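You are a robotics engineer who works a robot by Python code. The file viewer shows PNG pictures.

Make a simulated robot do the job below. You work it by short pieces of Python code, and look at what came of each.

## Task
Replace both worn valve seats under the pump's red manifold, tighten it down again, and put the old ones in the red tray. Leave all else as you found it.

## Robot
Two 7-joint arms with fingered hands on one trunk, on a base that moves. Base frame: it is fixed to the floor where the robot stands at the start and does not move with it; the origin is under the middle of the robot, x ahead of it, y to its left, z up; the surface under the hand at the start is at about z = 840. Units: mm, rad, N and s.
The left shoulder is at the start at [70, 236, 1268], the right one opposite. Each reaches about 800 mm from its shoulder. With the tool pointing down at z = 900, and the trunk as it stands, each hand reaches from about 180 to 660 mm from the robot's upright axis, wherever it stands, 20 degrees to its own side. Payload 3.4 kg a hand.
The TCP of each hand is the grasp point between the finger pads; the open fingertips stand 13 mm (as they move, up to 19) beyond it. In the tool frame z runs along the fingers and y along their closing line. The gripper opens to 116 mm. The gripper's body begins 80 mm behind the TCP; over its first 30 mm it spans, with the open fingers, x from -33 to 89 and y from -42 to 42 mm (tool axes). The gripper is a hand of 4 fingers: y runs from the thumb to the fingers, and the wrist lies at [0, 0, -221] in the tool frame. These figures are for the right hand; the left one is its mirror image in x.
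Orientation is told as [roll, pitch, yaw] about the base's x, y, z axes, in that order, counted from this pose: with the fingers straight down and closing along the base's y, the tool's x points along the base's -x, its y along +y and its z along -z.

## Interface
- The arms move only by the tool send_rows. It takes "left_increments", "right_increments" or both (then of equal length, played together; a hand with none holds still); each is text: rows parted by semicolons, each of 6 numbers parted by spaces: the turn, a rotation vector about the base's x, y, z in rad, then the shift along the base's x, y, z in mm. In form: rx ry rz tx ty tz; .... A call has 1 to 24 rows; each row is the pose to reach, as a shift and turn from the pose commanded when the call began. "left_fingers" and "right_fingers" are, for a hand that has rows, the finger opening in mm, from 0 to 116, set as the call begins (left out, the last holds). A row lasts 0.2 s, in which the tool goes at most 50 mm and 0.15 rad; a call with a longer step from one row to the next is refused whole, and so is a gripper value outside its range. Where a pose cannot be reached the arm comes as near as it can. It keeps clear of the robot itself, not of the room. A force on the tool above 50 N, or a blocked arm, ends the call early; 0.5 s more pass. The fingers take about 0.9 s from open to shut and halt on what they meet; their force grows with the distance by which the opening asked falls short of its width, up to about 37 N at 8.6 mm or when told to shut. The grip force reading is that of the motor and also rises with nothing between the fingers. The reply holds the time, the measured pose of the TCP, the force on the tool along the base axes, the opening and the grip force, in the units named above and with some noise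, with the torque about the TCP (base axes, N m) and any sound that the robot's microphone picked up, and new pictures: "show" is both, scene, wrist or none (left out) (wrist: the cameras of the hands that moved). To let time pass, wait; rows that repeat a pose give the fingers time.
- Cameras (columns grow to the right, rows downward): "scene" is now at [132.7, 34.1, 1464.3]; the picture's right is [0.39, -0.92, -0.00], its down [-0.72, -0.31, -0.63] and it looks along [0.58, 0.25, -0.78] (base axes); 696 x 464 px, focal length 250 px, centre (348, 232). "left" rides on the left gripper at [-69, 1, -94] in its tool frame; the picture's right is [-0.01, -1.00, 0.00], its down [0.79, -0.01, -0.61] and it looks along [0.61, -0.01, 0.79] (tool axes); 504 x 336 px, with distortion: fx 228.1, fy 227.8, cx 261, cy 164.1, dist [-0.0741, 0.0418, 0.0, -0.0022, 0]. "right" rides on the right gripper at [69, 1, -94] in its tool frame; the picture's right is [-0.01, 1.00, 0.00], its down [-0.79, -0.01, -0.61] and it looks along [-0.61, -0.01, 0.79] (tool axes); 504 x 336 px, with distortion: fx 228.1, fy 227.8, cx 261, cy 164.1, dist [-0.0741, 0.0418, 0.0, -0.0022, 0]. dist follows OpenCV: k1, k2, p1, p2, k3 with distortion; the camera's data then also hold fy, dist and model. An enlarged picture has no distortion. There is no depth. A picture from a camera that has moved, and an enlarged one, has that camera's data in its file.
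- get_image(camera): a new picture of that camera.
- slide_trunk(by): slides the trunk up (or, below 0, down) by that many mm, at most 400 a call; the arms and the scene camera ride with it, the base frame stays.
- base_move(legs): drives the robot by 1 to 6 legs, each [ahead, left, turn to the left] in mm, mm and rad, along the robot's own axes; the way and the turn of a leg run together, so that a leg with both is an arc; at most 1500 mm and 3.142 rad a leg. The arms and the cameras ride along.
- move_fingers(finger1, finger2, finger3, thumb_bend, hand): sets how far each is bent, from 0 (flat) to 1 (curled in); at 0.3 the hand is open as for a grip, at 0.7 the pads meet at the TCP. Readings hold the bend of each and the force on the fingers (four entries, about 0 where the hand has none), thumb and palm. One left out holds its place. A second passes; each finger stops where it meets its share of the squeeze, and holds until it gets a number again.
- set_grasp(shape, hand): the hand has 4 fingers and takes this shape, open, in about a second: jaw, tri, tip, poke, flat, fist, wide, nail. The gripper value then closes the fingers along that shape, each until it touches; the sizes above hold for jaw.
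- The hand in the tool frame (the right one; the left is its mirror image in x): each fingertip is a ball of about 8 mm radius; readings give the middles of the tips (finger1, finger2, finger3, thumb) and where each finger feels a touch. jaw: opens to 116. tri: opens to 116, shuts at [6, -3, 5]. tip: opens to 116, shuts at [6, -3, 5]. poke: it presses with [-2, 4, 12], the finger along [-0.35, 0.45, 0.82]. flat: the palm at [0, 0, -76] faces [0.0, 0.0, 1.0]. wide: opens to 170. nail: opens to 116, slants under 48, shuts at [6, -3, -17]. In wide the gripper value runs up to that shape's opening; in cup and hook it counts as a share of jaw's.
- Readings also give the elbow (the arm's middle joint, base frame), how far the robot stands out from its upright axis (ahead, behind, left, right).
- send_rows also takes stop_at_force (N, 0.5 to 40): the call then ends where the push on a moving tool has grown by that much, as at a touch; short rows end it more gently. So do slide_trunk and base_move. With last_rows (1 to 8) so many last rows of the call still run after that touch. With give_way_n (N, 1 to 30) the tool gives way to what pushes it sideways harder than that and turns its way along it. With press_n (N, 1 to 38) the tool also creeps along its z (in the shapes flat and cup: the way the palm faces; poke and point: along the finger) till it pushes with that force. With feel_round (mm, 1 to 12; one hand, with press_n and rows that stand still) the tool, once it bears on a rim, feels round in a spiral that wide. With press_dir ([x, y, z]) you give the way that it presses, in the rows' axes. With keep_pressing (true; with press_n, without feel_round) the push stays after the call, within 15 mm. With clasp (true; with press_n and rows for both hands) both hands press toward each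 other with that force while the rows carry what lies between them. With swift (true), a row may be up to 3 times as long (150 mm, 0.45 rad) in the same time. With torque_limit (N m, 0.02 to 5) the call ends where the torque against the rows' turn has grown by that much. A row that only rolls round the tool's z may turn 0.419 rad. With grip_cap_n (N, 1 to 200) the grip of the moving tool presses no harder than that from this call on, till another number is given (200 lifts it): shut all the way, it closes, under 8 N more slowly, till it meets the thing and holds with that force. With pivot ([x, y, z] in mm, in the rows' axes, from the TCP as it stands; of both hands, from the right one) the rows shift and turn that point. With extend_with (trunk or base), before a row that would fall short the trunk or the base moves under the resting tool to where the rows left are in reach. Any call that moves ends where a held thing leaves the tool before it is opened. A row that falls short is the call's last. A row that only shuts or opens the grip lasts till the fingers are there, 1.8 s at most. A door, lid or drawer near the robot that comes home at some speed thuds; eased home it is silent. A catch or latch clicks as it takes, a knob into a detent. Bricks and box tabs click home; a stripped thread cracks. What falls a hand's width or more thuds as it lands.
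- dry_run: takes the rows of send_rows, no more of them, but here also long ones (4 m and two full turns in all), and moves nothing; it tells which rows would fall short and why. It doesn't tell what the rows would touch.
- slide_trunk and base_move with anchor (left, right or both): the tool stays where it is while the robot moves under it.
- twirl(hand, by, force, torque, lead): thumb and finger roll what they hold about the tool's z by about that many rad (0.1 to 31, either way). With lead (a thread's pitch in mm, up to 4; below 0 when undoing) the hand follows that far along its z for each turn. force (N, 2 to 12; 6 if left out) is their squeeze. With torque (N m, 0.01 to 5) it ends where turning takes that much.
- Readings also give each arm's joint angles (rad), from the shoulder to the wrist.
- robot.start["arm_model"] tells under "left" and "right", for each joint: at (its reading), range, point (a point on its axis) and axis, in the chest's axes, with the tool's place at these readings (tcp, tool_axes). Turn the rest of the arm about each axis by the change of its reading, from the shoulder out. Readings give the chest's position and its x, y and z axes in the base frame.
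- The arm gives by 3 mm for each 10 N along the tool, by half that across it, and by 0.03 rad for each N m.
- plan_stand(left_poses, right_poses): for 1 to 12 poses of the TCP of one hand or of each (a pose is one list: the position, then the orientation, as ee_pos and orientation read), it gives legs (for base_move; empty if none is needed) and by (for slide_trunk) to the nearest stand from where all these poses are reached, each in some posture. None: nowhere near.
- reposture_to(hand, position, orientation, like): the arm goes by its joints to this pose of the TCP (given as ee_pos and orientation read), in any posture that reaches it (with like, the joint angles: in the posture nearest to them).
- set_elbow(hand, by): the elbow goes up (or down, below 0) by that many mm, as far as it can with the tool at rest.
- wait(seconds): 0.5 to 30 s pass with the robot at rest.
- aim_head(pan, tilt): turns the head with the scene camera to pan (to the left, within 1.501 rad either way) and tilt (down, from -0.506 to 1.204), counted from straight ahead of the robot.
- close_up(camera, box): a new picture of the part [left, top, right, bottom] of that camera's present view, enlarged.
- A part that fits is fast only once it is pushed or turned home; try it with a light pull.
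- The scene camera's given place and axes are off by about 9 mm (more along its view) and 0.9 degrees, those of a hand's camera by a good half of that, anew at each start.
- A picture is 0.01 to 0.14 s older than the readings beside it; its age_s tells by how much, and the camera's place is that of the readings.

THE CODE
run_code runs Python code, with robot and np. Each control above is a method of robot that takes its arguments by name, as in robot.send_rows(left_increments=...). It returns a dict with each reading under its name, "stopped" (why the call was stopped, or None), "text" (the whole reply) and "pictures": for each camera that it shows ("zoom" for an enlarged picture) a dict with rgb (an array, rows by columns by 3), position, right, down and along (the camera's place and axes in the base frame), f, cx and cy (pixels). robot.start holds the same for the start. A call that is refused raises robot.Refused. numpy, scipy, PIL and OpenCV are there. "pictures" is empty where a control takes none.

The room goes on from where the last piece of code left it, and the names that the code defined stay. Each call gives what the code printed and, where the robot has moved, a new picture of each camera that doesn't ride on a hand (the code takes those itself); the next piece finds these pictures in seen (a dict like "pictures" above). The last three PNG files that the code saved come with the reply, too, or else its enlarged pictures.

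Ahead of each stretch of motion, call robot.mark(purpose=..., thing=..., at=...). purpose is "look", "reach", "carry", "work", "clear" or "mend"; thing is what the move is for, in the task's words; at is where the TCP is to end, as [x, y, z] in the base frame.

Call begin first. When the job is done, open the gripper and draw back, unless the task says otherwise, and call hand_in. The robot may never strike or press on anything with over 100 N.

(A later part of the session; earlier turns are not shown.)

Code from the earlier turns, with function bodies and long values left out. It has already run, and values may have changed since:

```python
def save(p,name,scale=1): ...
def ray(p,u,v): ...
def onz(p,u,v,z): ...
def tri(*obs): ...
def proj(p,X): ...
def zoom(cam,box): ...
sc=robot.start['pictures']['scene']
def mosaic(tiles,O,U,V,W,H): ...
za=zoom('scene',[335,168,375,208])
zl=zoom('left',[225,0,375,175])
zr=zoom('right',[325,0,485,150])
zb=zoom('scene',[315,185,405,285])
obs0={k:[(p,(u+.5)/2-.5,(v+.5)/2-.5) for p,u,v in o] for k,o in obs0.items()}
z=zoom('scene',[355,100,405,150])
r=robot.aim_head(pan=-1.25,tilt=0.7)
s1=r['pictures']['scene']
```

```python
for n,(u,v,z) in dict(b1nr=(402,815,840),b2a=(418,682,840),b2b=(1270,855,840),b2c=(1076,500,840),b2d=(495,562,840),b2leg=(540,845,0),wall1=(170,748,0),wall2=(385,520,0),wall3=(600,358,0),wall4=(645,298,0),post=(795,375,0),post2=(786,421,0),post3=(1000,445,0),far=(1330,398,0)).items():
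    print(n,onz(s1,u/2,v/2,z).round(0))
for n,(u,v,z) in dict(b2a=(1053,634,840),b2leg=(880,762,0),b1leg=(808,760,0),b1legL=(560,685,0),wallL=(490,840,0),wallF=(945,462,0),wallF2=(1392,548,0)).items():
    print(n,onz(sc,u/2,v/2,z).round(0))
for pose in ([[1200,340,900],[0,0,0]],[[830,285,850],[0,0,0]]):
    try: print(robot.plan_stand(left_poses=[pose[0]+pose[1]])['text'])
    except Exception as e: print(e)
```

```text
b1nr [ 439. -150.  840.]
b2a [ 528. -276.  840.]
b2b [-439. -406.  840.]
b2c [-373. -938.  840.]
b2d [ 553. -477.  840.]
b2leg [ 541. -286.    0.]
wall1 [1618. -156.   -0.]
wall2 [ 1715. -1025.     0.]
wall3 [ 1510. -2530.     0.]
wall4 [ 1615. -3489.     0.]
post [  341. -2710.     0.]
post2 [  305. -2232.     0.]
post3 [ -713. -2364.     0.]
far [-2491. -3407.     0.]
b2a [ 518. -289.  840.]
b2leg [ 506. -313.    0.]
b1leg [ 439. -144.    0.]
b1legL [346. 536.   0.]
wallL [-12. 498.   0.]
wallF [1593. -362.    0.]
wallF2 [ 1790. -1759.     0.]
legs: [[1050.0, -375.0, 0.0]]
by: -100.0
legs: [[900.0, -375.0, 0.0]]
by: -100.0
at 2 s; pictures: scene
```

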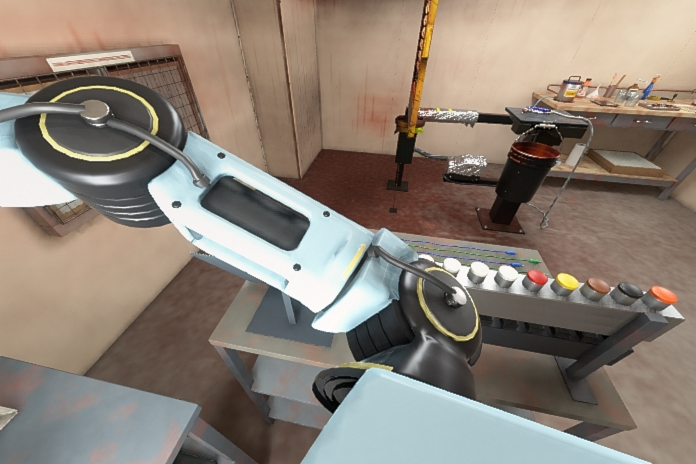

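```python
zl2=zoom('left',[240,140,360,220]); save(zl2,'a.png',2)
print(zl2['f'],zl2['cx'],zl2['cy'])
for z in (150,200,250,300,350):
    print(z,[onz(sc,u/2,v/2,z)[:2].round(0).tolist() for u,v in [(597,860),(620,822),(665,802),(720,825),(780,865),(815,905)]], [onz(zl,u/2,v/2,z)[:2].round(0).tolist() for u,v in [(355,630),(657,610)]])
for p in ([648,167,962,0,0,0],[760,281,850,0,0,0],[830,289,850,0,-0.35,0],[830,289,850,0,-0.6,0],[1180,340,900,0,-1.1,0]):
    print(p,robot.plan_stand(left_poses=[p])['text'])
```

```text
928.8 89.2 99.6
150 [[62.0, 227.0], [137.0, 214.0], [207.0, 140.0], [216.0, 15.0], [203.0, -122.0], [170.0, -204.0]] [[-151.0, 228.0], [-106.0, -249.0]]
200 [[65.0, 219.0], [137.0, 207.0], [204.0, 136.0], [213.0, 16.0], [200.0, -116.0], [169.0, -195.0]] [[-112.0, 229.0], [-69.0, -226.0]]
250 [[68.0, 212.0], [137.0, 200.0], [202.0, 132.0], [210.0, 17.0], [197.0, -110.0], [168.0, -186.0]] [[-73.0, 229.0], [-32.0, -203.0]]
300 [[70.0, 205.0], [137.0, 193.0], [199.0, 128.0], [207.0, 17.0], [195.0, -104.0], [166.0, -177.0]] [[-34.0, 230.0], [5.0, -180.0]]
350 [[73.0, 197.0], [137.0, 186.0], [196.0, 124.0], [204.0, 18.0], [192.0, -98.0], [165.0, -168.0]] [[5.0, 230.0], [42.0, -157.0]]
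[648, 167, 962, 0, 0, 0] legs: [[75.0, 0.0, 0.0], [0.0, 0.0, -0.262]]
by: 0.0
[760, 281, 850, 0, 0, 0] legs: [[75.0, 150.0, 0.0], [0.0, 0.0, -1.047]]
by: -100.0
[830, 289, 850, 0, -0.35, 0] legs: [[75.0, 150.0, 0.0], [0.0, 0.0, -1.047]]
by: -100.0
[830, 289, 850, 0, -0.6, 0] legs: [[75.0, 75.0, 0.0], [0.0, 0.0, -0.524]]
by: -200.0
[1180, 340, 900, 0, -1.1, 0] legs: [[900.0, -375.0, 0.0]]
by: -200.0
at 2 s; pictures: scene, a.png
```

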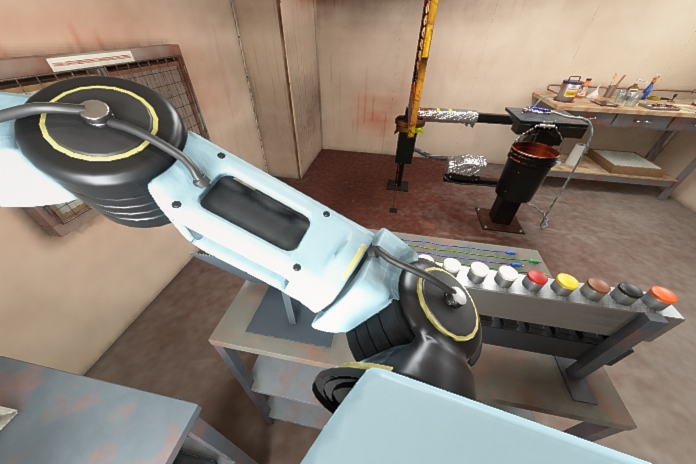

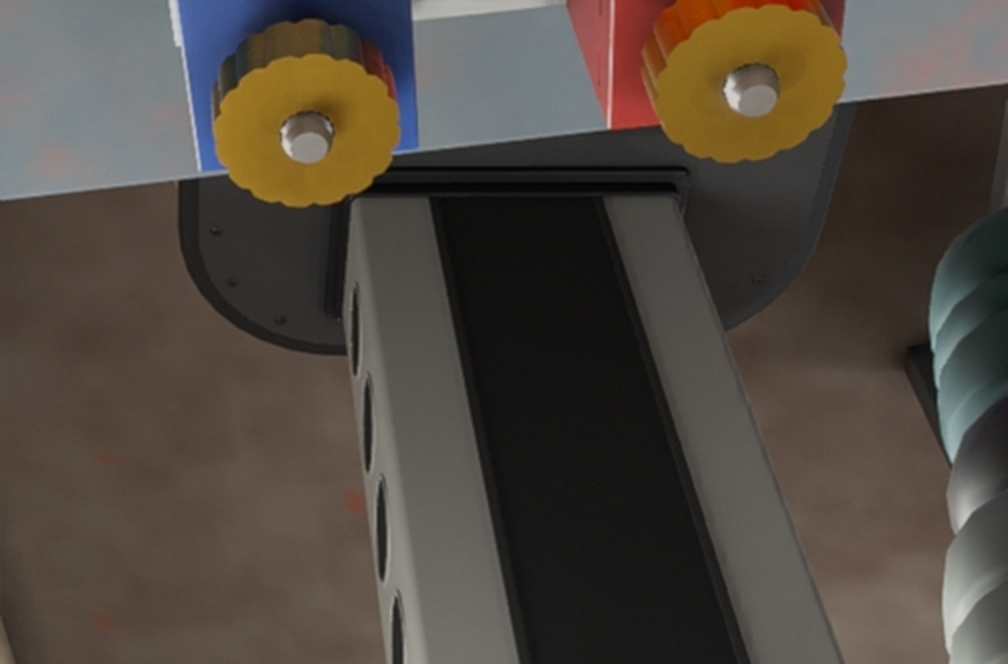

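```python
zr2=zoom('right',[365,105,504,200]); save(zr2,'a.png',2)
zr3=zoom('right',[340,215,420,290]); save(zr3,'b.png',2)
print('edge left cam',[onz(zl2,u/2,v/2,840).round(0) for u,v in [(0,199),(1007,84)]])
print('board top',tri((sc,1319/2,555/2),(s1,383/2,505/2)))
print('b2 corner',tri((sc,1053/2,634/2),(s1,418/2,682/2)))
print('b1 corner',tri((sc,947/2,657/2),(s1,402/2,815/2)))
for z in (1000,1050,1100,1150,1200): print(z,onz(sc,1319/2,555/2,z).round(0),onz(s1,383/2,505/2,z).round(0),onz(s1,1368/2,637/2,z).round(0))
print(onz(sc,1240/2,688/2,840),onz(s1,1190/2,805/2,840),onz(s1,1110/2,712/2,840))
```

```text
edge left cam [array([393., 281., 840.]), array([430.,  37., 840.])]
board top (array([ 485.17906048, -324.61906846, 1130.55225105]), [2.47, 2.47])
b2 corner (array([ 479.88186397, -255.79427706,  906.28208058]), [2.24, 2.24])
b1 corner (array([ 397.1068563 , -143.2493158 ,  918.28638338]), [1.21, 1.21])
1000 [ 618. -462. 1000.] [ 639. -415. 1000.] [-505. -589. 1000.]
1050 [ 566. -408. 1050.] [ 582. -381. 1050.] [-444. -537. 1050.]
1100 [ 514. -355. 1100.] [ 524. -347. 1100.] [-382. -485. 1100.]
1150 [ 461. -301. 1150.] [ 467. -313. 1150.] [-321. -433. 1150.]
1200 [ 409. -248. 1200.] [ 409. -279. 1200.] [-260. -381. 1200.]
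[ 534.35933327 -489.89959336  840.        ] [-377.81629237 -432.22266926  840.        ] [-322.60006066 -519.54390183  840.        ]
at 2 s; pictures: a.png, b.png
```

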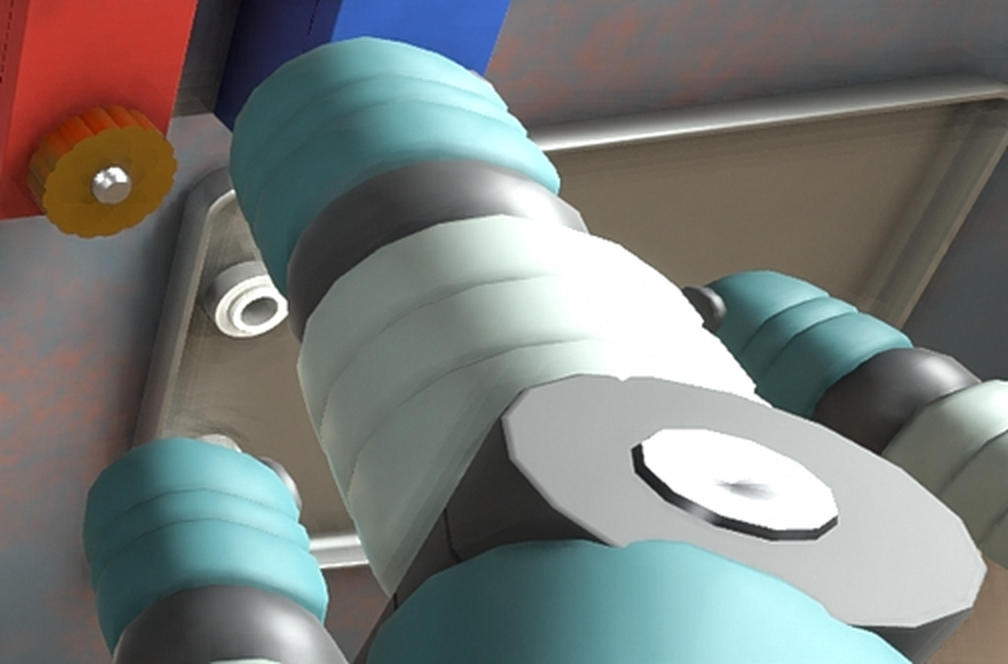

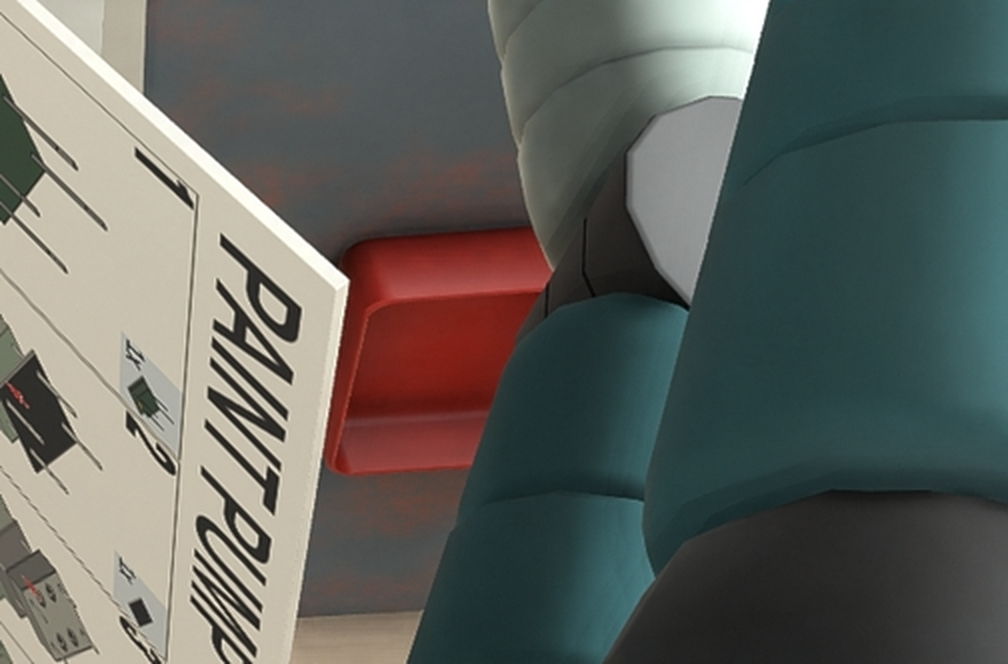

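```python
print('seat2 right cam',onz(zr2,262/2,305/2,858),'scene',onz(za,490/1.5,428/1.5,858),onz(za,572/1.5,196/1.5,858))
print('red tray', [onz(zr3,u/2,v/2,z).round(0) for u,v,z in [(345,245,840),(370,305,875),(338,470,875)]])
robot.mark(purpose='reach',thing='pump',at=[608,238,1118])
r=robot.base_move(legs=[[122,-8,-0.396]],anchor='left')
print(r['text'])
```

```text
seat2 right cam [753.1714659  300.67867147 858.        ] scene [754.40928957 279.72380385 858.        ] [829.23437855 291.41218479 858.        ]
red tray [array([1153.,  326.,  840.]), array([1139.,  319.,  875.]), array([1262.,  340.,  875.])]
clock: 6.0
left_ee_pos: [608.6, 238.6, 1118.5]
left_orientation: [-0.003, 0.004, 0.001]
left_contact_force: [0.6, 0.1, 1.1]
left_wrist_torque: [0.01, 0.02, 0.0]
left_grip_width: 115.8
left_gripper_force: 0.0
left_shape: jaw
left_bend: [0.3, 0.3, 0.3, 0.3]
left_finger forces: [0.0, 0.0, 0.0, 0.0, 0.0, 0.0]
left_fingertips: [[-19.8, 65.5, 4.9], [18.9, 65.8, 5.8], [19.0, -65.7, 5.2], [-19.5, -65.8, 4.9]]
left_joint angles: [1.761, 1.714, -1.51, 2.054, -1.475, 1.803, -0.822]
left_elbow: [369.8, 416.0, 1268.9]
right_ee_pos: [608.7, -255.0, 1194.1]
right_orientation: [-0.004, 0.002, -0.396]
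right_contact_force: [0.3, -0.1, -0.3]
right_wrist_torque: [0.02, 0.02, 0.01]
right_grip_width: 115.8
right_gripper_force: 0.1
right_shape: jaw
right_bend: [0.3, 0.3, 0.3, 0.3]
right_finger forces: [0.0, 0.0, 0.1, 0.0, 0.0, 0.1]
right_fingertips: [[18.5, 65.6, 5.2], [-19.0, 65.8, 4.9], [-19.5, -65.6, 5.5], [18.1, -65.9, 5.1]]
right_joint angles: [2.066, 0.07, -1.92, 0.99, -0.995, 1.606, 2.412]
right_elbow: [322.5, -364.0, 1389.4]
trunk travel left (down, up): [-775.0, 165.0]
robot x, y, heading: [118.1, -29.9, -0.401]
stands out: [589.0, 263.0, 572.0, 301.0]
chest position: [122.5, -31.7, 1268.1]
chest axes: [[0.9225, -0.386, -0.0019], [0.386, 0.9225, -0.0016], [0.0024, 0.0008, 1.0]]
head pan, tilt: [-1.25, 0.7]
at 6 s; pictures: scene
```

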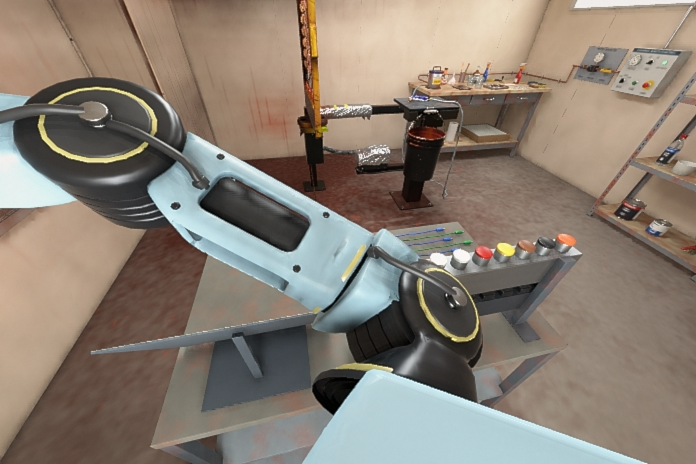

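```python
s2=seen['scene']
from scipy.spatial.transform import Rotation as Rot
R0=np.diag([-1.,1,-1])
def Rof(o): return Rot.from_euler('xyz',o).as_matrix()@R0
S=r
robot.mark(purpose='look',thing='pump',at=[608,238,1118])
r=robot.aim_head(pan=0.72,tilt=0.95); S=r
s3=r['pictures']['scene']; save(s3,'a.png',2)
def dry(p,o,hand='left'):
    rv=(Rot.from_euler('xyz',o)*Rot.from_euler('xyz',S[hand+'_orientation']).inv()).as_rotvec()
    d=np.array(p)-np.array(S[hand+'_ee_pos'])
    return robot.dry_run(**{hand+'_increments':' '.join(f'{x:.4f}' for x in list(rv)+list(d))})['text']
for p,o in (([830,300,852],[0,0,0.13]),([830,300,852],[0,-0.2,0.13]),([755,290,852],[0,0,0.13]),([513,150,960],[0,0,0.13]),([513,150,1050],[0,0,0.13])):
    print(p,o,dry(p,o))
```

```text
[830, 300, 852] [0, 0, 0.13] left hand would fall short: row 1 (row 1: the arm is stretched; short by 27.0 mm and 0.017 rad; the last pose is in reach with the trunk moved by -100.0 mm; with extend_with the robot looks for a place from which the rows are in reach)
left fingertips at the last pose, as now bent (base frame): [[839.0, 367.0, 847.0], [801.0, 362.0, 847.0], [818.0, 231.0, 847.0], [856.0, 236.0, 847.0]]
[830, 300, 852] [0, -0.2, 0.13] every row is in reach
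left fingertips at the last pose, as now bent (base frame): [[840.0, 367.0, 851.0], [803.0, 362.0, 843.0], [820.0, 231.0, 843.0], [857.0, 236.0, 851.0]]
[755, 290, 852] [0, 0, 0.13] every row is in reach
left fingertips at the last pose, as now bent (base frame): [[764.0, 357.0, 847.0], [726.0, 352.0, 847.0], [743.0, 221.0, 847.0], [781.0, 226.0, 847.0]]
[513, 150, 960] [0, 0, 0.13] every row is in reach
left fingertips at the last pose, as now bent (base frame): [[522.0, 217.0, 955.0], [484.0, 212.0, 955.0], [501.0, 81.0, 955.0], [539.0, 86.0, 955.0]]
[513, 150, 1050] [0, 0, 0.13] every row is in reach
left fingertips at the last pose, as now bent (base frame): [[522.0, 217.0, 1045.0], [484.0, 212.0, 1045.0], [501.0, 81.0, 1045.0], [539.0, 86.0, 1045.0]]
at 8 s; pictures: scene, a.png
```

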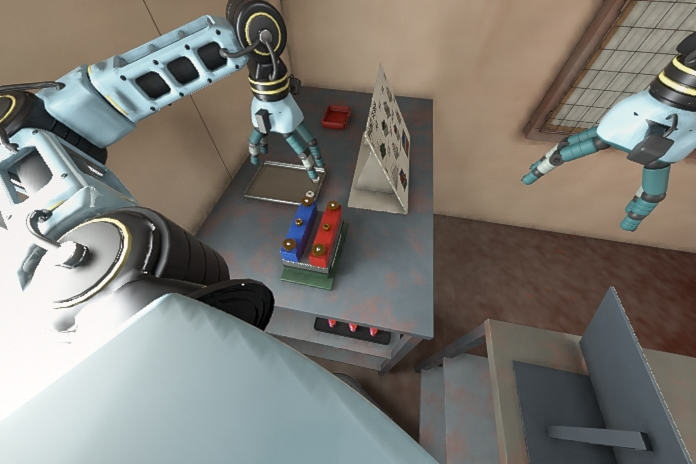

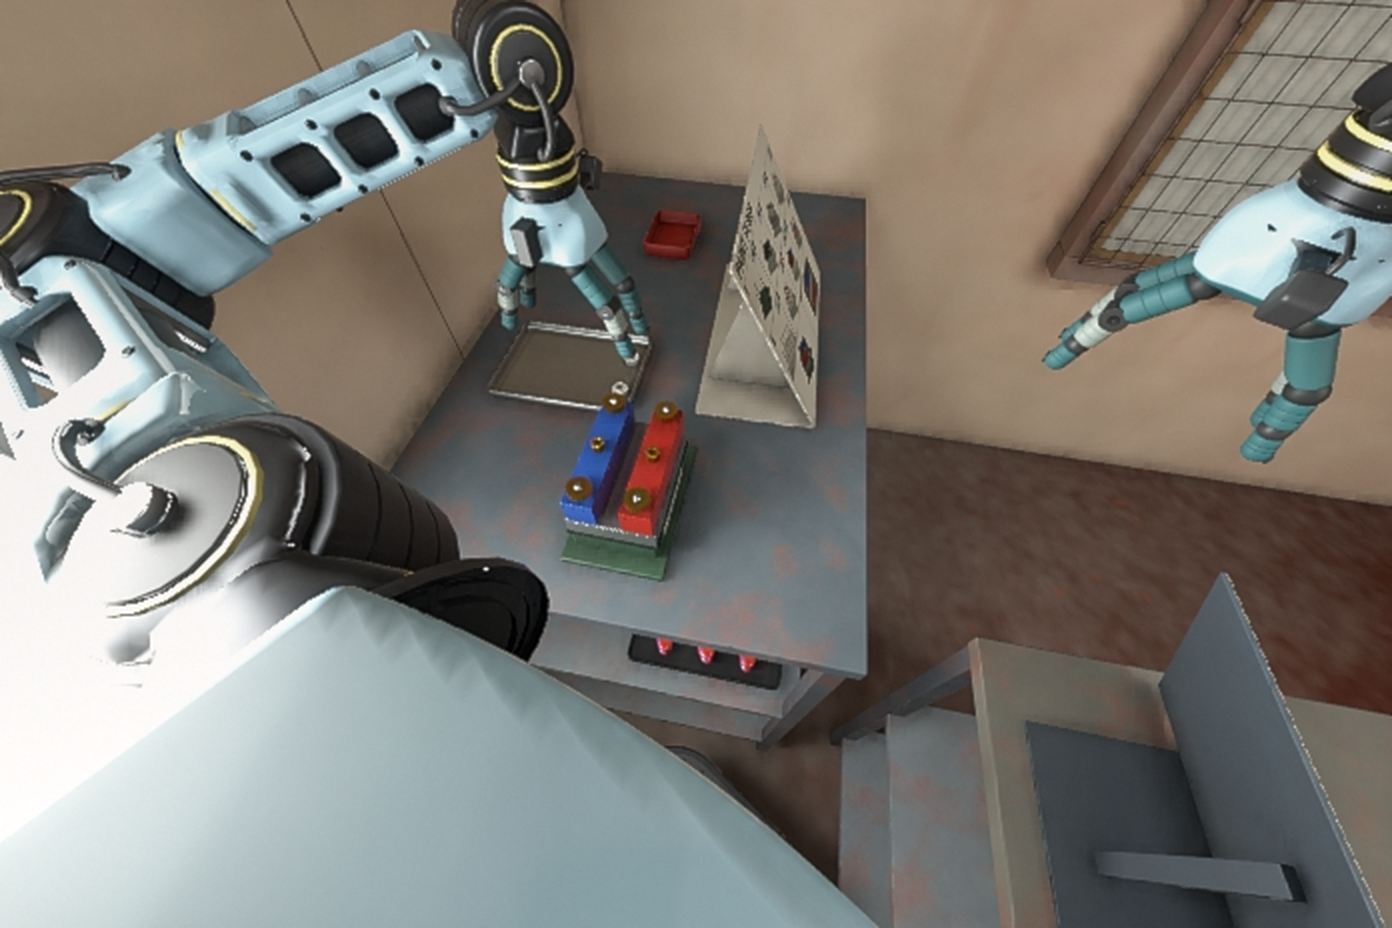

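```python
print('board corner',tri((s3,1225/2,575/2),(s2,91,353),(sc,1319/2,555/2),(s1,383/2,505/2)))
zl_b=zoom('left',[225,0,375,175]); zs_b=zoom('scene',[270,185,360,295]); save(zs_b,'c.png',2)
robot.mark(purpose='reach',thing='near thumb nut of the red manifold',at=[513,150,958])
r=robot.set_grasp(shape='tip',hand='left'); S=r
print(r['text'])
p=robot.get_image(camera='left')['pictures']['left']; save(p,'a.png',2)
save(zoom('scene',[220,70,360,210]),'b.png',1.5)
```

```text
board corner (array([ 493.0401353 , -327.70884084, 1129.39127509]), [1.51, 7.89, 7.07, 1.88])
clock: 9.2
left_ee_pos: [608.8, 238.1, 1118.4]
left_orientation: [-0.001, 0.006, 0.001]
left_contact_force: [1.3, 0.1, -0.3]
left_wrist_torque: [0.0, -0.03, 0.02]
left_grip_width: 115.8
left_gripper_force: 0.1
left_shape: tip
left_bend: [0.3, 0.3, 0.3, 0.3]
left_finger forces: [0.0, 0.1, 0.0, 0.0, 0.0, 0.1]
left_fingertips: [[-19.8, 65.5, 4.9], [18.9, 65.8, 5.8], [19.0, -65.7, 5.2], [-19.5, -65.8, 4.9]]
left_joint angles: [1.761, 1.712, -1.51, 2.054, -1.475, 1.803, -0.822]
left_elbow: [369.8, 416.0, 1268.9]
right_ee_pos: [609.1, -255.1, 1193.7]
right_orientation: [-0.004, 0.002, -0.396]
right_contact_force: [-0.2, -0.2, -0.5]
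right_wrist_torque: [0.03, -0.02, 0.01]
right_grip_width: 115.8
right_gripper_force: 0.0
right_shape: jaw
right_bend: [0.3, 0.3, 0.3, 0.3]
right_finger forces: [0.1, 0.1, 0.0, 0.0, 0.1, 0.0]
right_fingertips: [[18.5, 65.6, 5.2], [-19.0, 65.8, 4.9], [-19.5, -65.6, 5.5], [18.1, -65.9, 5.1]]
right_joint angles: [2.066, 0.07, -1.92, 0.99, -0.995, 1.606, 2.412]
right_elbow: [322.5, -364.0, 1389.4]
trunk travel left (down, up): [-775.0, 165.0]
robot x, y, heading: [118.0, -29.9, -0.401]
stands out: [589.0, 263.0, 572.0, 301.0]
chest position: [122.9, -31.8, 1268.1]
chest axes: [[0.9225, -0.3859, -0.0024], [0.3859, 0.9225, -0.0016], [0.0028, 0.0006, 1.0]]
head pan, tilt: [0.723, 0.951]
at 9 s; pictures: scene, c.png, a.png, b.png
```

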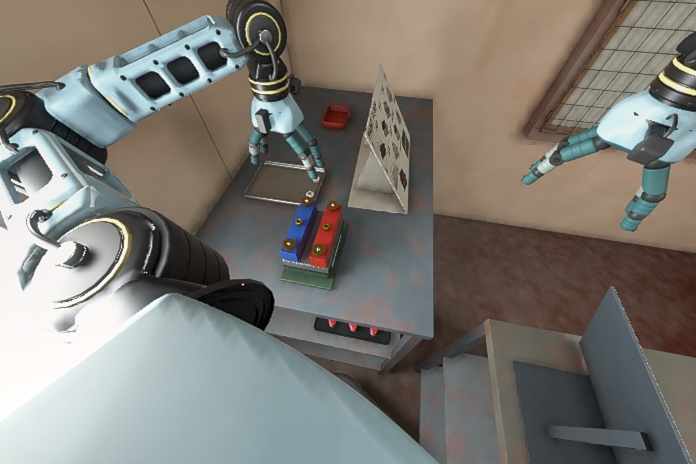

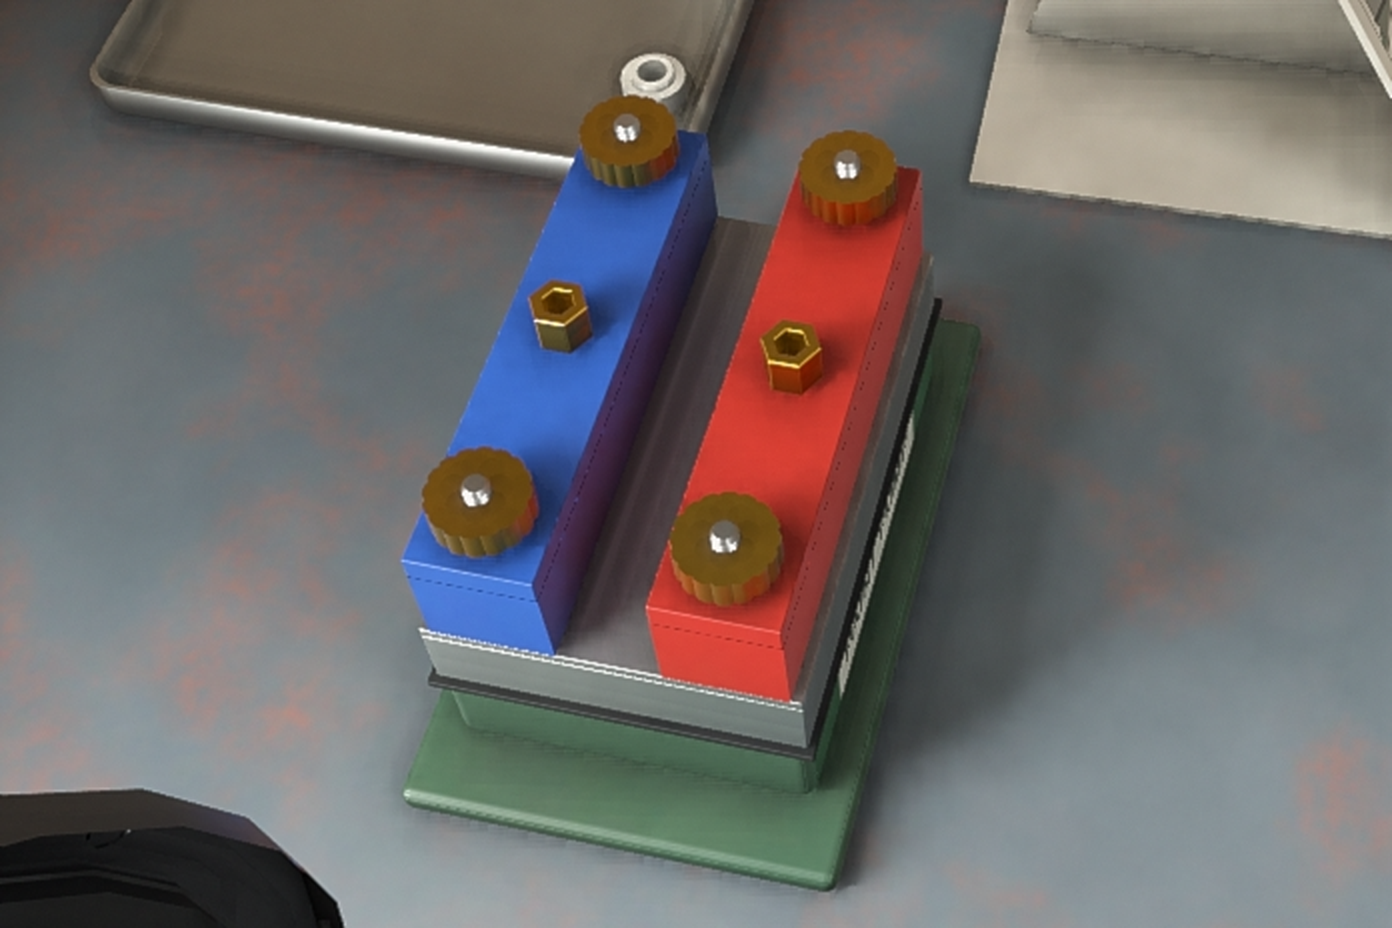

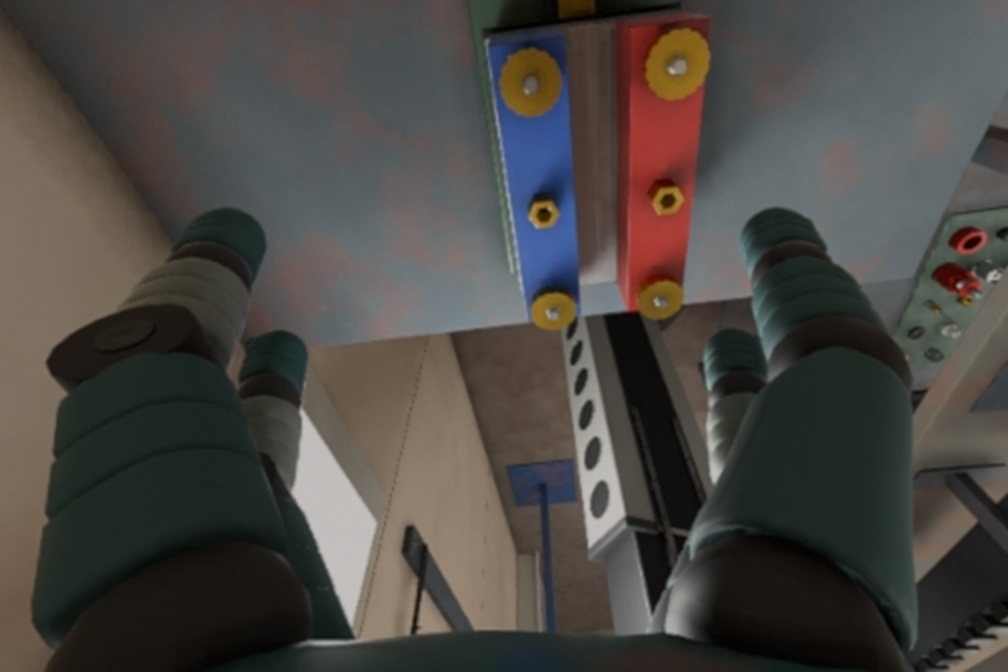

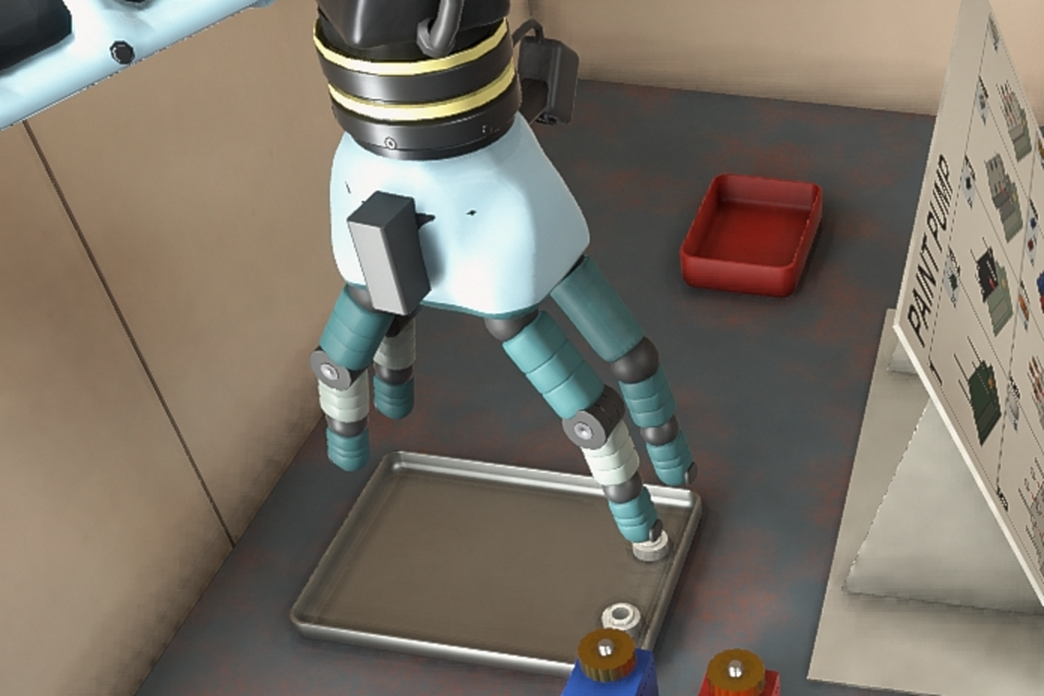

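```python
import time
def state(n=1):
    global S
    rs=[robot.get_image(camera='left') for _ in range(n)]
    return rs
t=robot.get_image(camera='left'); print(t.keys())
def cur(hand='left'):
    return np.array(S[hand+'_ee_pos'],float), Rot.from_euler('xyz',S[hand+'_orientation'])
CMD={'left':(np.array([608.6,238.3,1118.3]),Rot.from_euler('xyz',[0,0.003,0.001])),'right':cur('right')}
def brief(r,hand='left'):
    ks=['ee_pos','orientation','contact_force','wrist_torque','grip_width','gripper_force','finger forces']
    print('t',r['clock'],'stopped:',r['stopped'],'|',' '.join(f"{k}={r.get(hand+'_'+k)}" for k in ks))
    extra=[l for l in r['text'].split('\n') if not l.startswith(('left_','right_','clock','trunk travel','robot x','stands out','chest','head pan'))]
    if extra: print('   ',extra)
def path_rows(hand,wps,step=40,rstep=0.13,ease=True):
    p0,r0=CMD[hand]; pts=[(p0,r0)]
    for w in wps:
        p=np.array(w[0],float); rr=pts[-1][1] if len(w)<2 or w[1] is None else (w[1] if isinstance(w[1],Rot) else Rot.from_euler('xyz',w[1]))
        st=w[2] if len(w)>2 else step
        pa,ra=pts[-1]; dv=(rr*ra.inv()).as_rotvec()
        n=max(1,int(np.ceil(max(np.linalg.norm(p-pa)/st,np.linalg.norm(dv)/rstep)-1e-6)))
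        for i in range(1,n+1):
            pts.append((pa+(p-pa)*i/n,Rot.from_rotvec(dv*i/n)*ra))
    rows=[list((rr*r0.inv()).as_rotvec())+list(p-p0) for p,rr in pts[1:]]
    return rows,pts[-1]
def fmt(rows): return '; '.join(' '.join(f'{x:.4f}' for x in row) for row in rows)
def go(wps,hand='left',fingers=None,step=40,rstep=0.13,hold=0,quiet=False,**kw):
    global S
    rows,end=path_rows(hand,wps,step,rstep)
    rows+= [rows[-1]]*hold
    a={hand+'_increments':fmt(rows)}
    if fingers is not None: a[hand+'_fingers']=fingers
    r=robot.send_rows(**a,**kw); S=r
    if r['stopped'] or 'press_n' in kw or 'give_way_n' in kw: CMD[hand]=cur(hand)
    else: CMD[hand]=end
    if not quiet: brief(r,hand)
    return r
r=go([([525,152,1110],[0,0,0.13])],fingers=54)
print(r['left_fingertips'],r['left_bend'],r['left_joint angles'],r['left_elbow'])
p=robot.get_image(camera='left')['pictures']['left']; save(p,'a.png',2)
save(zoom('scene',[250,90,390,290]),'b.png',1.5)
```

```text
dict_keys(['stopped', 'text', 'taken', 'pictures'])
t 10.7 stopped: None | ee_pos=[525.9, 151.6, 1110.0] orientation=[-0.003, -0.001, 0.129] contact_force=[-0.3, 1.1, -0.7] wrist_torque=[0.04, 0.04, 0.05] grip_width=46.1 gripper_force=0.1 finger forces=[0.0, 0.0, 0.0, 0.1, 0.0, 0.0]
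    ["left joints allow a turn about the tool's z of: [2.618, -3.142]"]
[[-18.7, 28.3, 3.7], [19.2, 29.5, 3.8], [19.3, -29.7, 4.4], [-18.7, -30.4, 3.4]] [0.56, 0.56, 0.56, 0.53] [1.724, 1.681, -1.457, 2.431, -1.381, 1.752, -0.278] [381.9, 413.1, 1272.2]
at 11 s; pictures: scene, a.png, b.png
```

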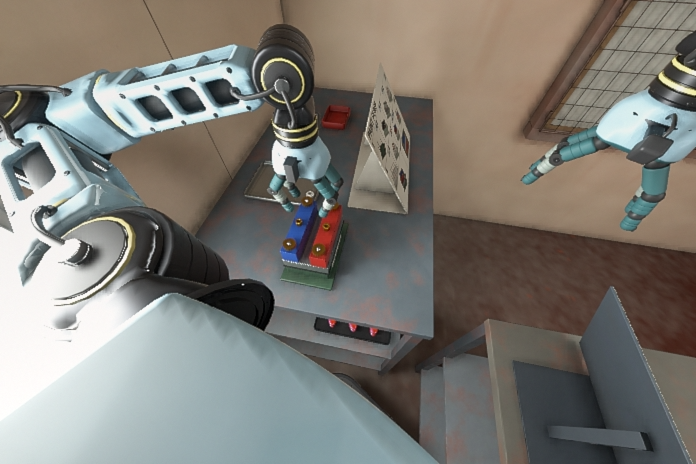

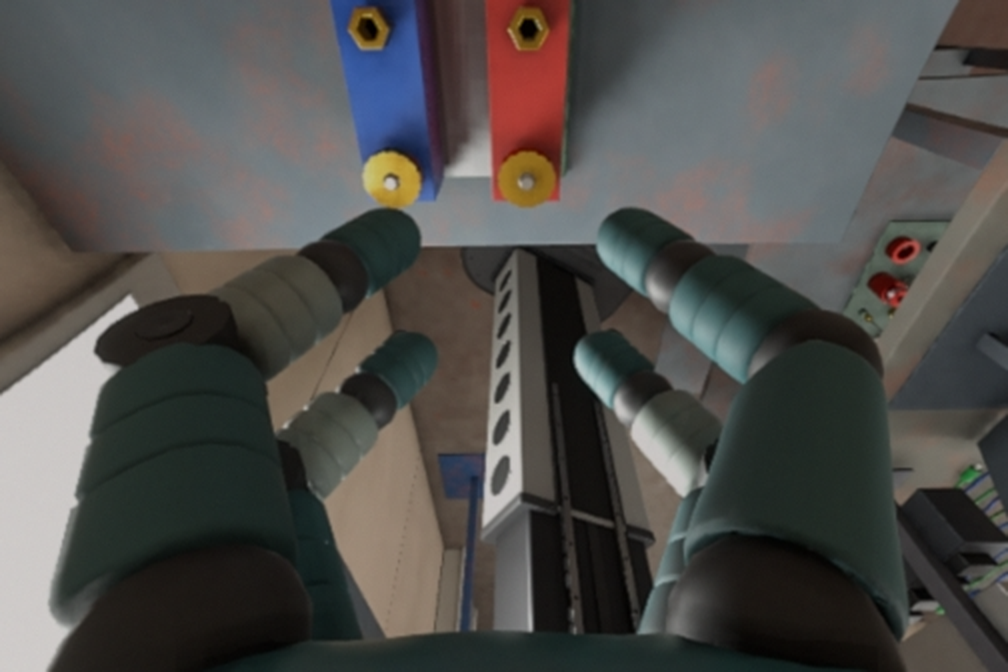

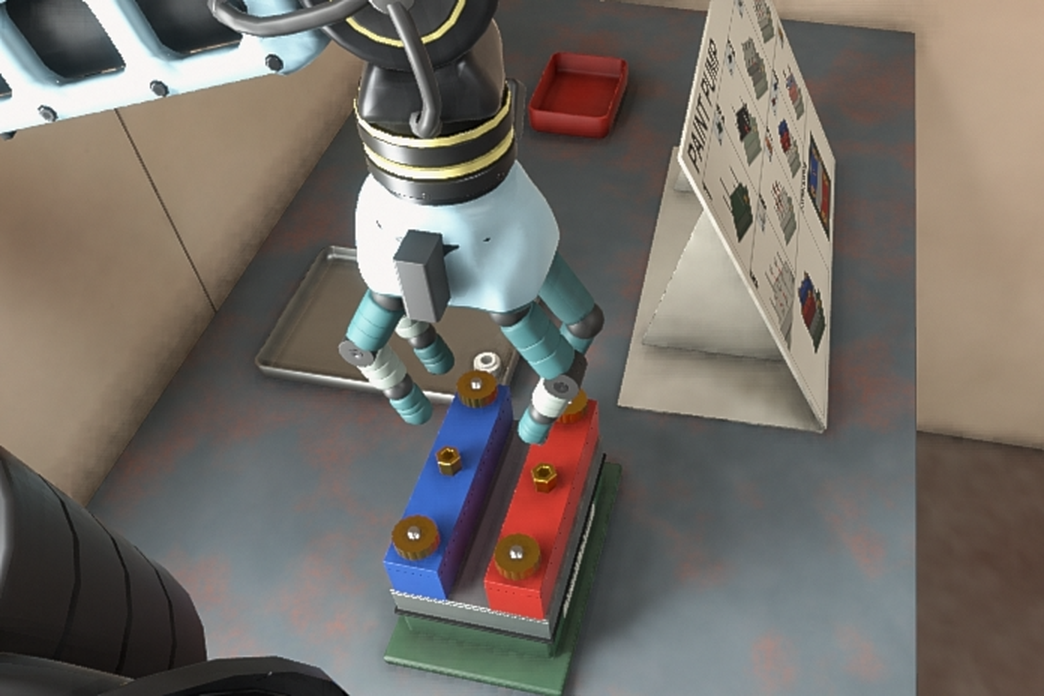

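```python
z1a=zoom('left',[160,0,310,110]); save(z1a,'a.png',2.5)
z1b=zoom('left',[165,95,350,210]); save(z1b,'b.png',2.5)
P1=cur()
print(z1a['position'],z1a['right'],z1a['down'],z1a['along'],P1[0],S['left_orientation'])
def toolframe(p,S,hand='left'):
    R=Rof(S[hand+'_orientation']); t=np.array(S[hand+'_ee_pos'])
    return R.T@(np.array(p['position'])-t), R.T@np.stack([p['right'],p['down'],p['along']],1)
print(toolframe(z1a,S)); print(toolframe(zl,robot.start))
```

```text
[ 594.3  162.6 1202.4] [ 0.1381 -0.9904  0.003 ] [-0.7884 -0.108   0.6055] [-0.5994 -0.086  -0.7958] [ 525.9  151.6 1110. ] [-0.003, -0.001, 0.129]
(array([-69.33909963,   1.83245205, -92.33661994]), array([[-9.54797883e-03,  7.95136704e-01,  6.06278358e-01],
       [-9.99940801e-01, -7.49972982e-03, -5.79148905e-03],
       [ 9.36442819e-06, -6.06275669e-01,  7.95215072e-01]]))
(array([-69.8       ,   0.89229958, -92.29915385]), array([[-0.0107   ,  0.7933   ,  0.6087   ],
       [-0.9998993, -0.0076913, -0.0074934],
       [-0.0011999, -0.608708 ,  0.7933929]]))
at 11 s; pictures: a.png, b.png
```

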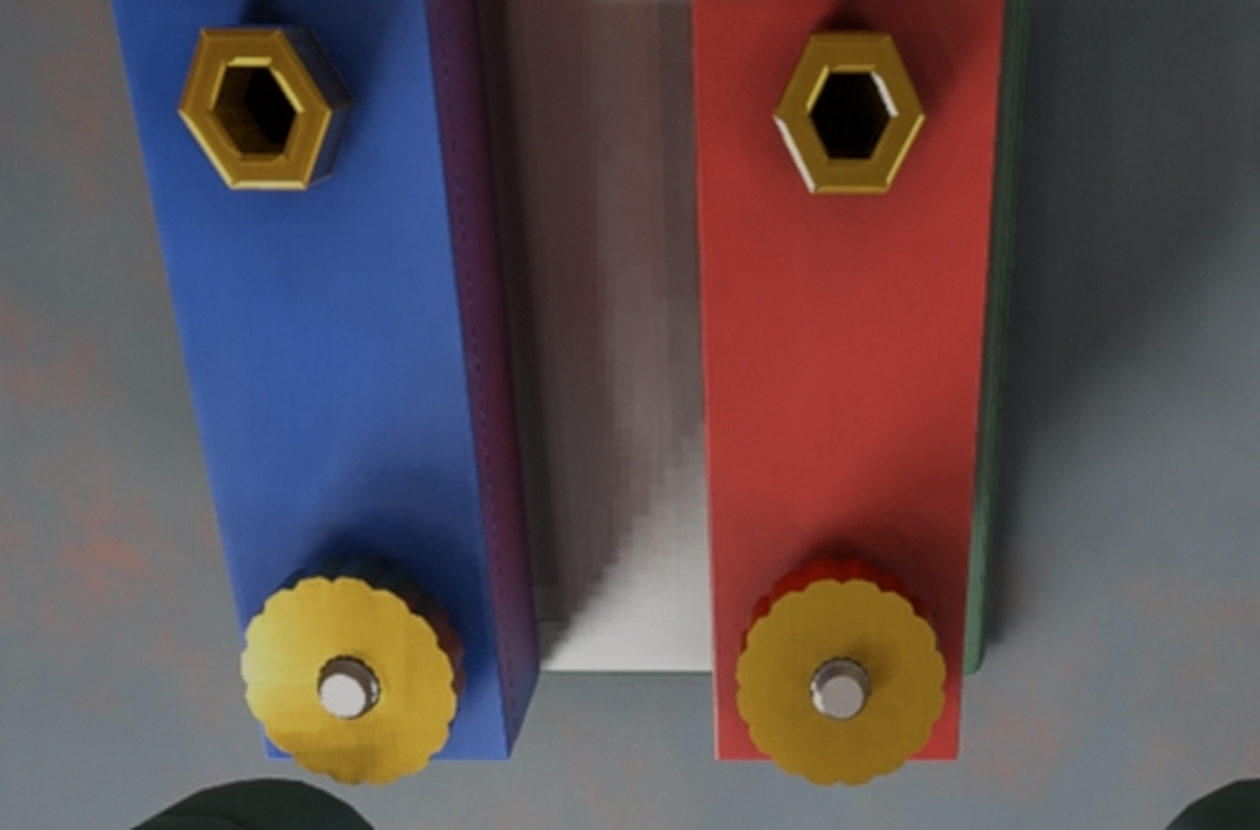

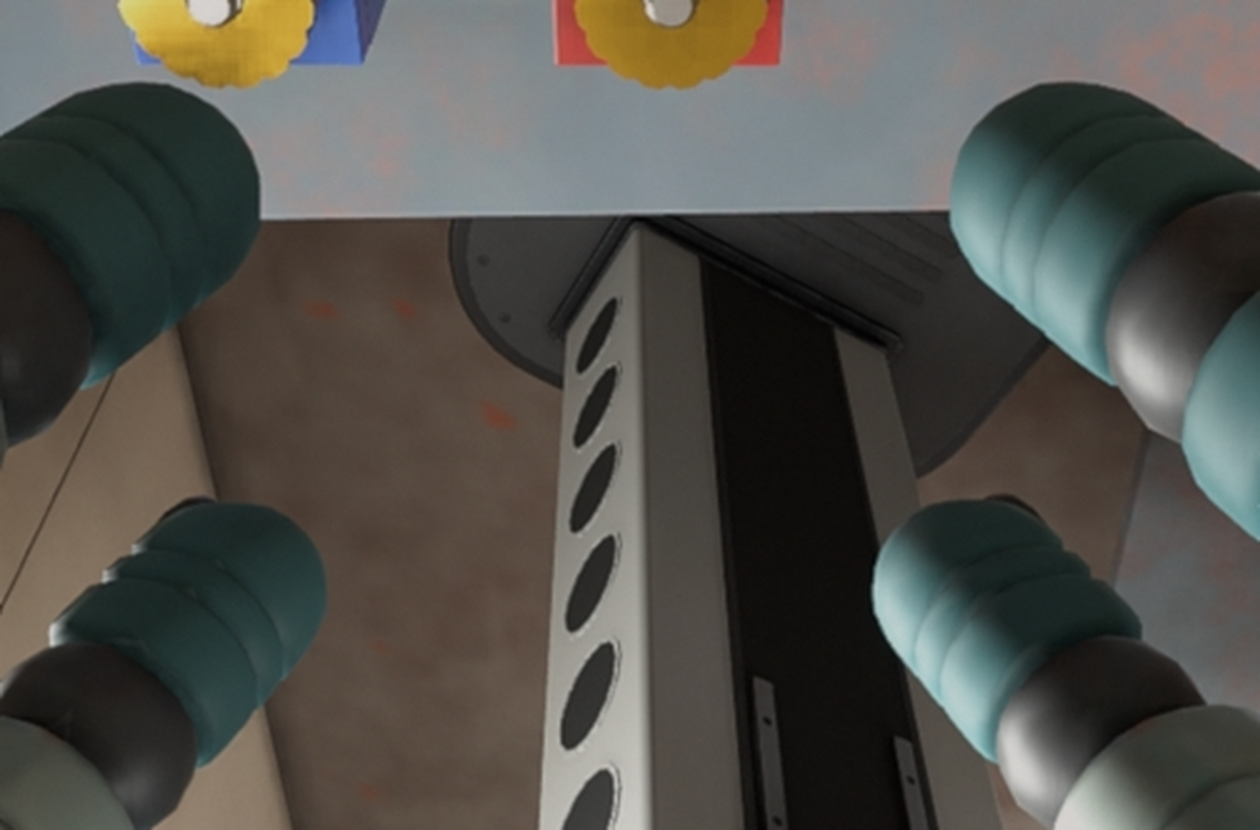

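```python
from scipy.optimize import least_squares
def px(u,v,s): return ((u+.5)/s-.5,(v+.5)/s-.5)
OBS=[]  # (cam, picture, name, u, v, sigma_px)
camof={id(zl):'left',id(zr):'right',id(zb):'scene'}
for k,o in obs0.items():
    if k=='basef-': continue
    for p,u,v in o: OBS.append((camof[id(p)],p,k,u,v,0.7))
def add(cam,p,s,d,sig=0.7):
    for k,(u,v) in d.items(): OBS.append((cam,p,k,*px(u,v,s),sig))
add('left',z1a,2.5,{'RN':(841,696),'BN':(344,696),'RP':(850,112),'BP':(256,108),'rn+':(718,759),'rn-':(958,758),'bn-':(508,758),'bn+':(268,757),'bnb-':(540,670)})
add('scene',zs_b,2,{'RN':(724,531),'RF':(847,160),'BN':(475,485),'BF':(626,124),'RP':(791,342),'BP':(558,301),'rn-':(781,631),'rn+':(648,607),'rf-':(919,170),'bn-':(533,584),'bn+':(403,560),'bf-':(706,135),'rnb-':(791,697),'rnb+':(663,675),'bnb-':(556,652)})
PN=['x','y','yaw','L','W','zs','zp','zt','zb','ml','mw']
P0=np.array([580,159,0.13,136,70,970,967,953,915,174,40.])
def model(q):
    x,y,yaw,L,W,zs,zp,zt,zb,ml,mw=q[:11]
    c,s=np.cos(yaw),np.sin(yaw)
    T=lambda a,b,z:np.array([x+c*a-s*b,y+s*a+c*b,z])
    M={'RN':T(-L/2,0,zs),'RF':T(L/2,0,zs),'BN':T(-L/2,W,zs),'BF':T(L/2,W,zs),'RP':T(0,0,zp),'BP':T(0,W,zp)}
    for cn,b0 in (('r',0),('b',W)):
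        for en,a in (('n',-ml/2),('f',ml/2)):
            for sn,b in (('-',-mw/2),('+',mw/2)):
                M[cn+en+sn]=T(a,b0+b,zt); M[cn+en+'b'+sn]=T(a,b0+b,zb)
    return M,T
def corr(p,e):
    Rc=np.stack([p['right'],p['down'],p['along']],1).astype(float)
    U,_,Vt=np.linalg.svd(Rc); Rc=U@Vt
    q=dict(p); q['position']=np.array(p['position'],float)+Rc@e[3:]
    R2=Rc@Rot.from_rotvec(e[:3]).as_matrix()
    q['right'],q['down'],q['along']=R2[:,0],R2[:,1],R2[:,2]
    return q
MOUNT_T=np.array([-69.5,1.2,-92.3]); MOUNT_R=(toolframe(z1a,S)[1]+toolframe(zl,robot.start)[1])/2
def toolcam(p):
    q=dict(p); q['position']=MOUNT_T; q['right'],q['down'],q['along']=MOUNT_R.T; return q
TIPS=[]
FREE={}
def vkey(p): return tuple(np.round(p['position'],1))+tuple(np.round(p['along'],3))
def solve(verbose=True):
    global E,Q,M,TP,VE,FP
    views=sorted({vkey(o[1]) for o in OBS}); vi={k:i for i,k in enumerate(views)}
    fn=list(FREE); nq=len(P0)
    def unpack(x):
        return x[:nq],{c:x[nq+6*i:nq+6+6*i] for i,c in enumerate(('left','right','scene'))},x[nq+18:nq+18+6*len(views)].reshape(-1,6),x[nq+18+6*len(views):].reshape(-1,3)
    groups={}
    for i,o in enumerate(OBS): groups.setdefault(id(o[1]),[]).append(i)
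    def res(x,det=False):
        q,E,V,F=unpack(x); M,_=model(q); M.update(dict(zip(fn,F))); out=np.zeros((len(OBS),2))
        for g in groups.values():
            cam,p=OBS[g[0]][:2]
            uv=proj(corr(p,E[cam]+V[vi[vkey(p)]]),[M[OBS[i][2]] for i in g])
            for i,w in zip(g,uv): out[i]=(w-OBS[i][3:5])/OBS[i][5]
        if det: return out
        r=[out.ravel()]
        for p,X,u,v,sg in TIPS: r.append((proj(corr(toolcam(p),E['left']),X)[0]-[u,v])/sg)
        for c,(sr,st) in dict(left=(0.006,3.5),right=(0.006,3.5),scene=(0.011,7)).items(): r.append(E[c]/np.array([sr]*3+[st]*3))
        r.append((V/np.array([0.0015]*3+[0.4]*3)).ravel())
        r.append((F-np.array([FREE[k] for k in fn]).reshape(-1,3)).ravel()/100)
        return np.concatenate(r)
    x0=np.concatenate([P0,np.zeros(18+6*len(views))]+[FREE[k] for k in fn])
    s=least_squares(res,x0,x_scale='jac',loss='soft_l1',f_scale=2.0)
    Q,E,V,F=unpack(s.x); M,TP=model(Q); VE={k:V[i] for k,i in vi.items()}; FP=dict(zip(fn,F)); M.update(FP)
    cov=np.linalg.pinv(s.jac.T@s.jac); sd=np.sqrt(np.diag(cov))
    if verbose:
        print('cost',s.cost,'n',len(s.fun))
        print({k:(round(a,3),round(b,3)) for k,a,b in zip(PN,Q.tolist(),sd.tolist())})
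        for c in E: print(c,E[c][:3].round(4),E[c][3:].round(2))
        d=res(s.x,True)
        print('big',[(o[0],o[2],e.round(1).tolist()) for o,e in zip(OBS,d) if np.abs(e).max()>2.5])
        for k in ['RN','RF']+fn: print(k,M[k].round(2))
solve()
print(dry(CMD['left'][0],[0,0,0.13]))
pc=corr(toolcam(z1b),E['left'])
print(z1b['f'],[(proj(pc,X)[0]*2.5).round(0) for X in ([-19,30,4],[19,30,4],[19,-30,4],[-19,-30,4])])
```

```text
cost 29.17058659739299 n 170
{'x': (580.069, 2.397), 'y': (155.351, 2.7), 'yaw': (0.128, 0.004), 'L': (136.747, 0.783), 'W': (70.308, 0.399), 'zs': (969.939, 2.945), 'zp': (966.085, 2.963), 'zt': (951.82, 3.0), 'zb': (912.392, 3.162), 'ml': (170.025, 0.949), 'mw': (37.639, 0.251)}
left [-0.0024  0.0036  0.0072] [-0.82  0.2   1.7 ]
right [-0.0037 -0.0089 -0.0028] [-4.87  0.62 -2.59]
scene [ 0.0052 -0.0034 -0.0101] [-7.21 -2.2  10.04]
big []
RN [512.25 146.63 969.94]
RF [647.88 164.07 969.94]
every row is in reach
left fingertips at the last pose, as now bent (base frame): [[537.0, 186.0, 1106.0], [500.0, 181.0, 1106.0], [508.0, 117.0, 1106.0], [546.0, 120.0, 1106.0]]
611.2 [array([230., 220.]), array([303., 629.]), array([1016.,  628.]), array([1099.,  222.])]
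at 11 s; pictures: scene
```

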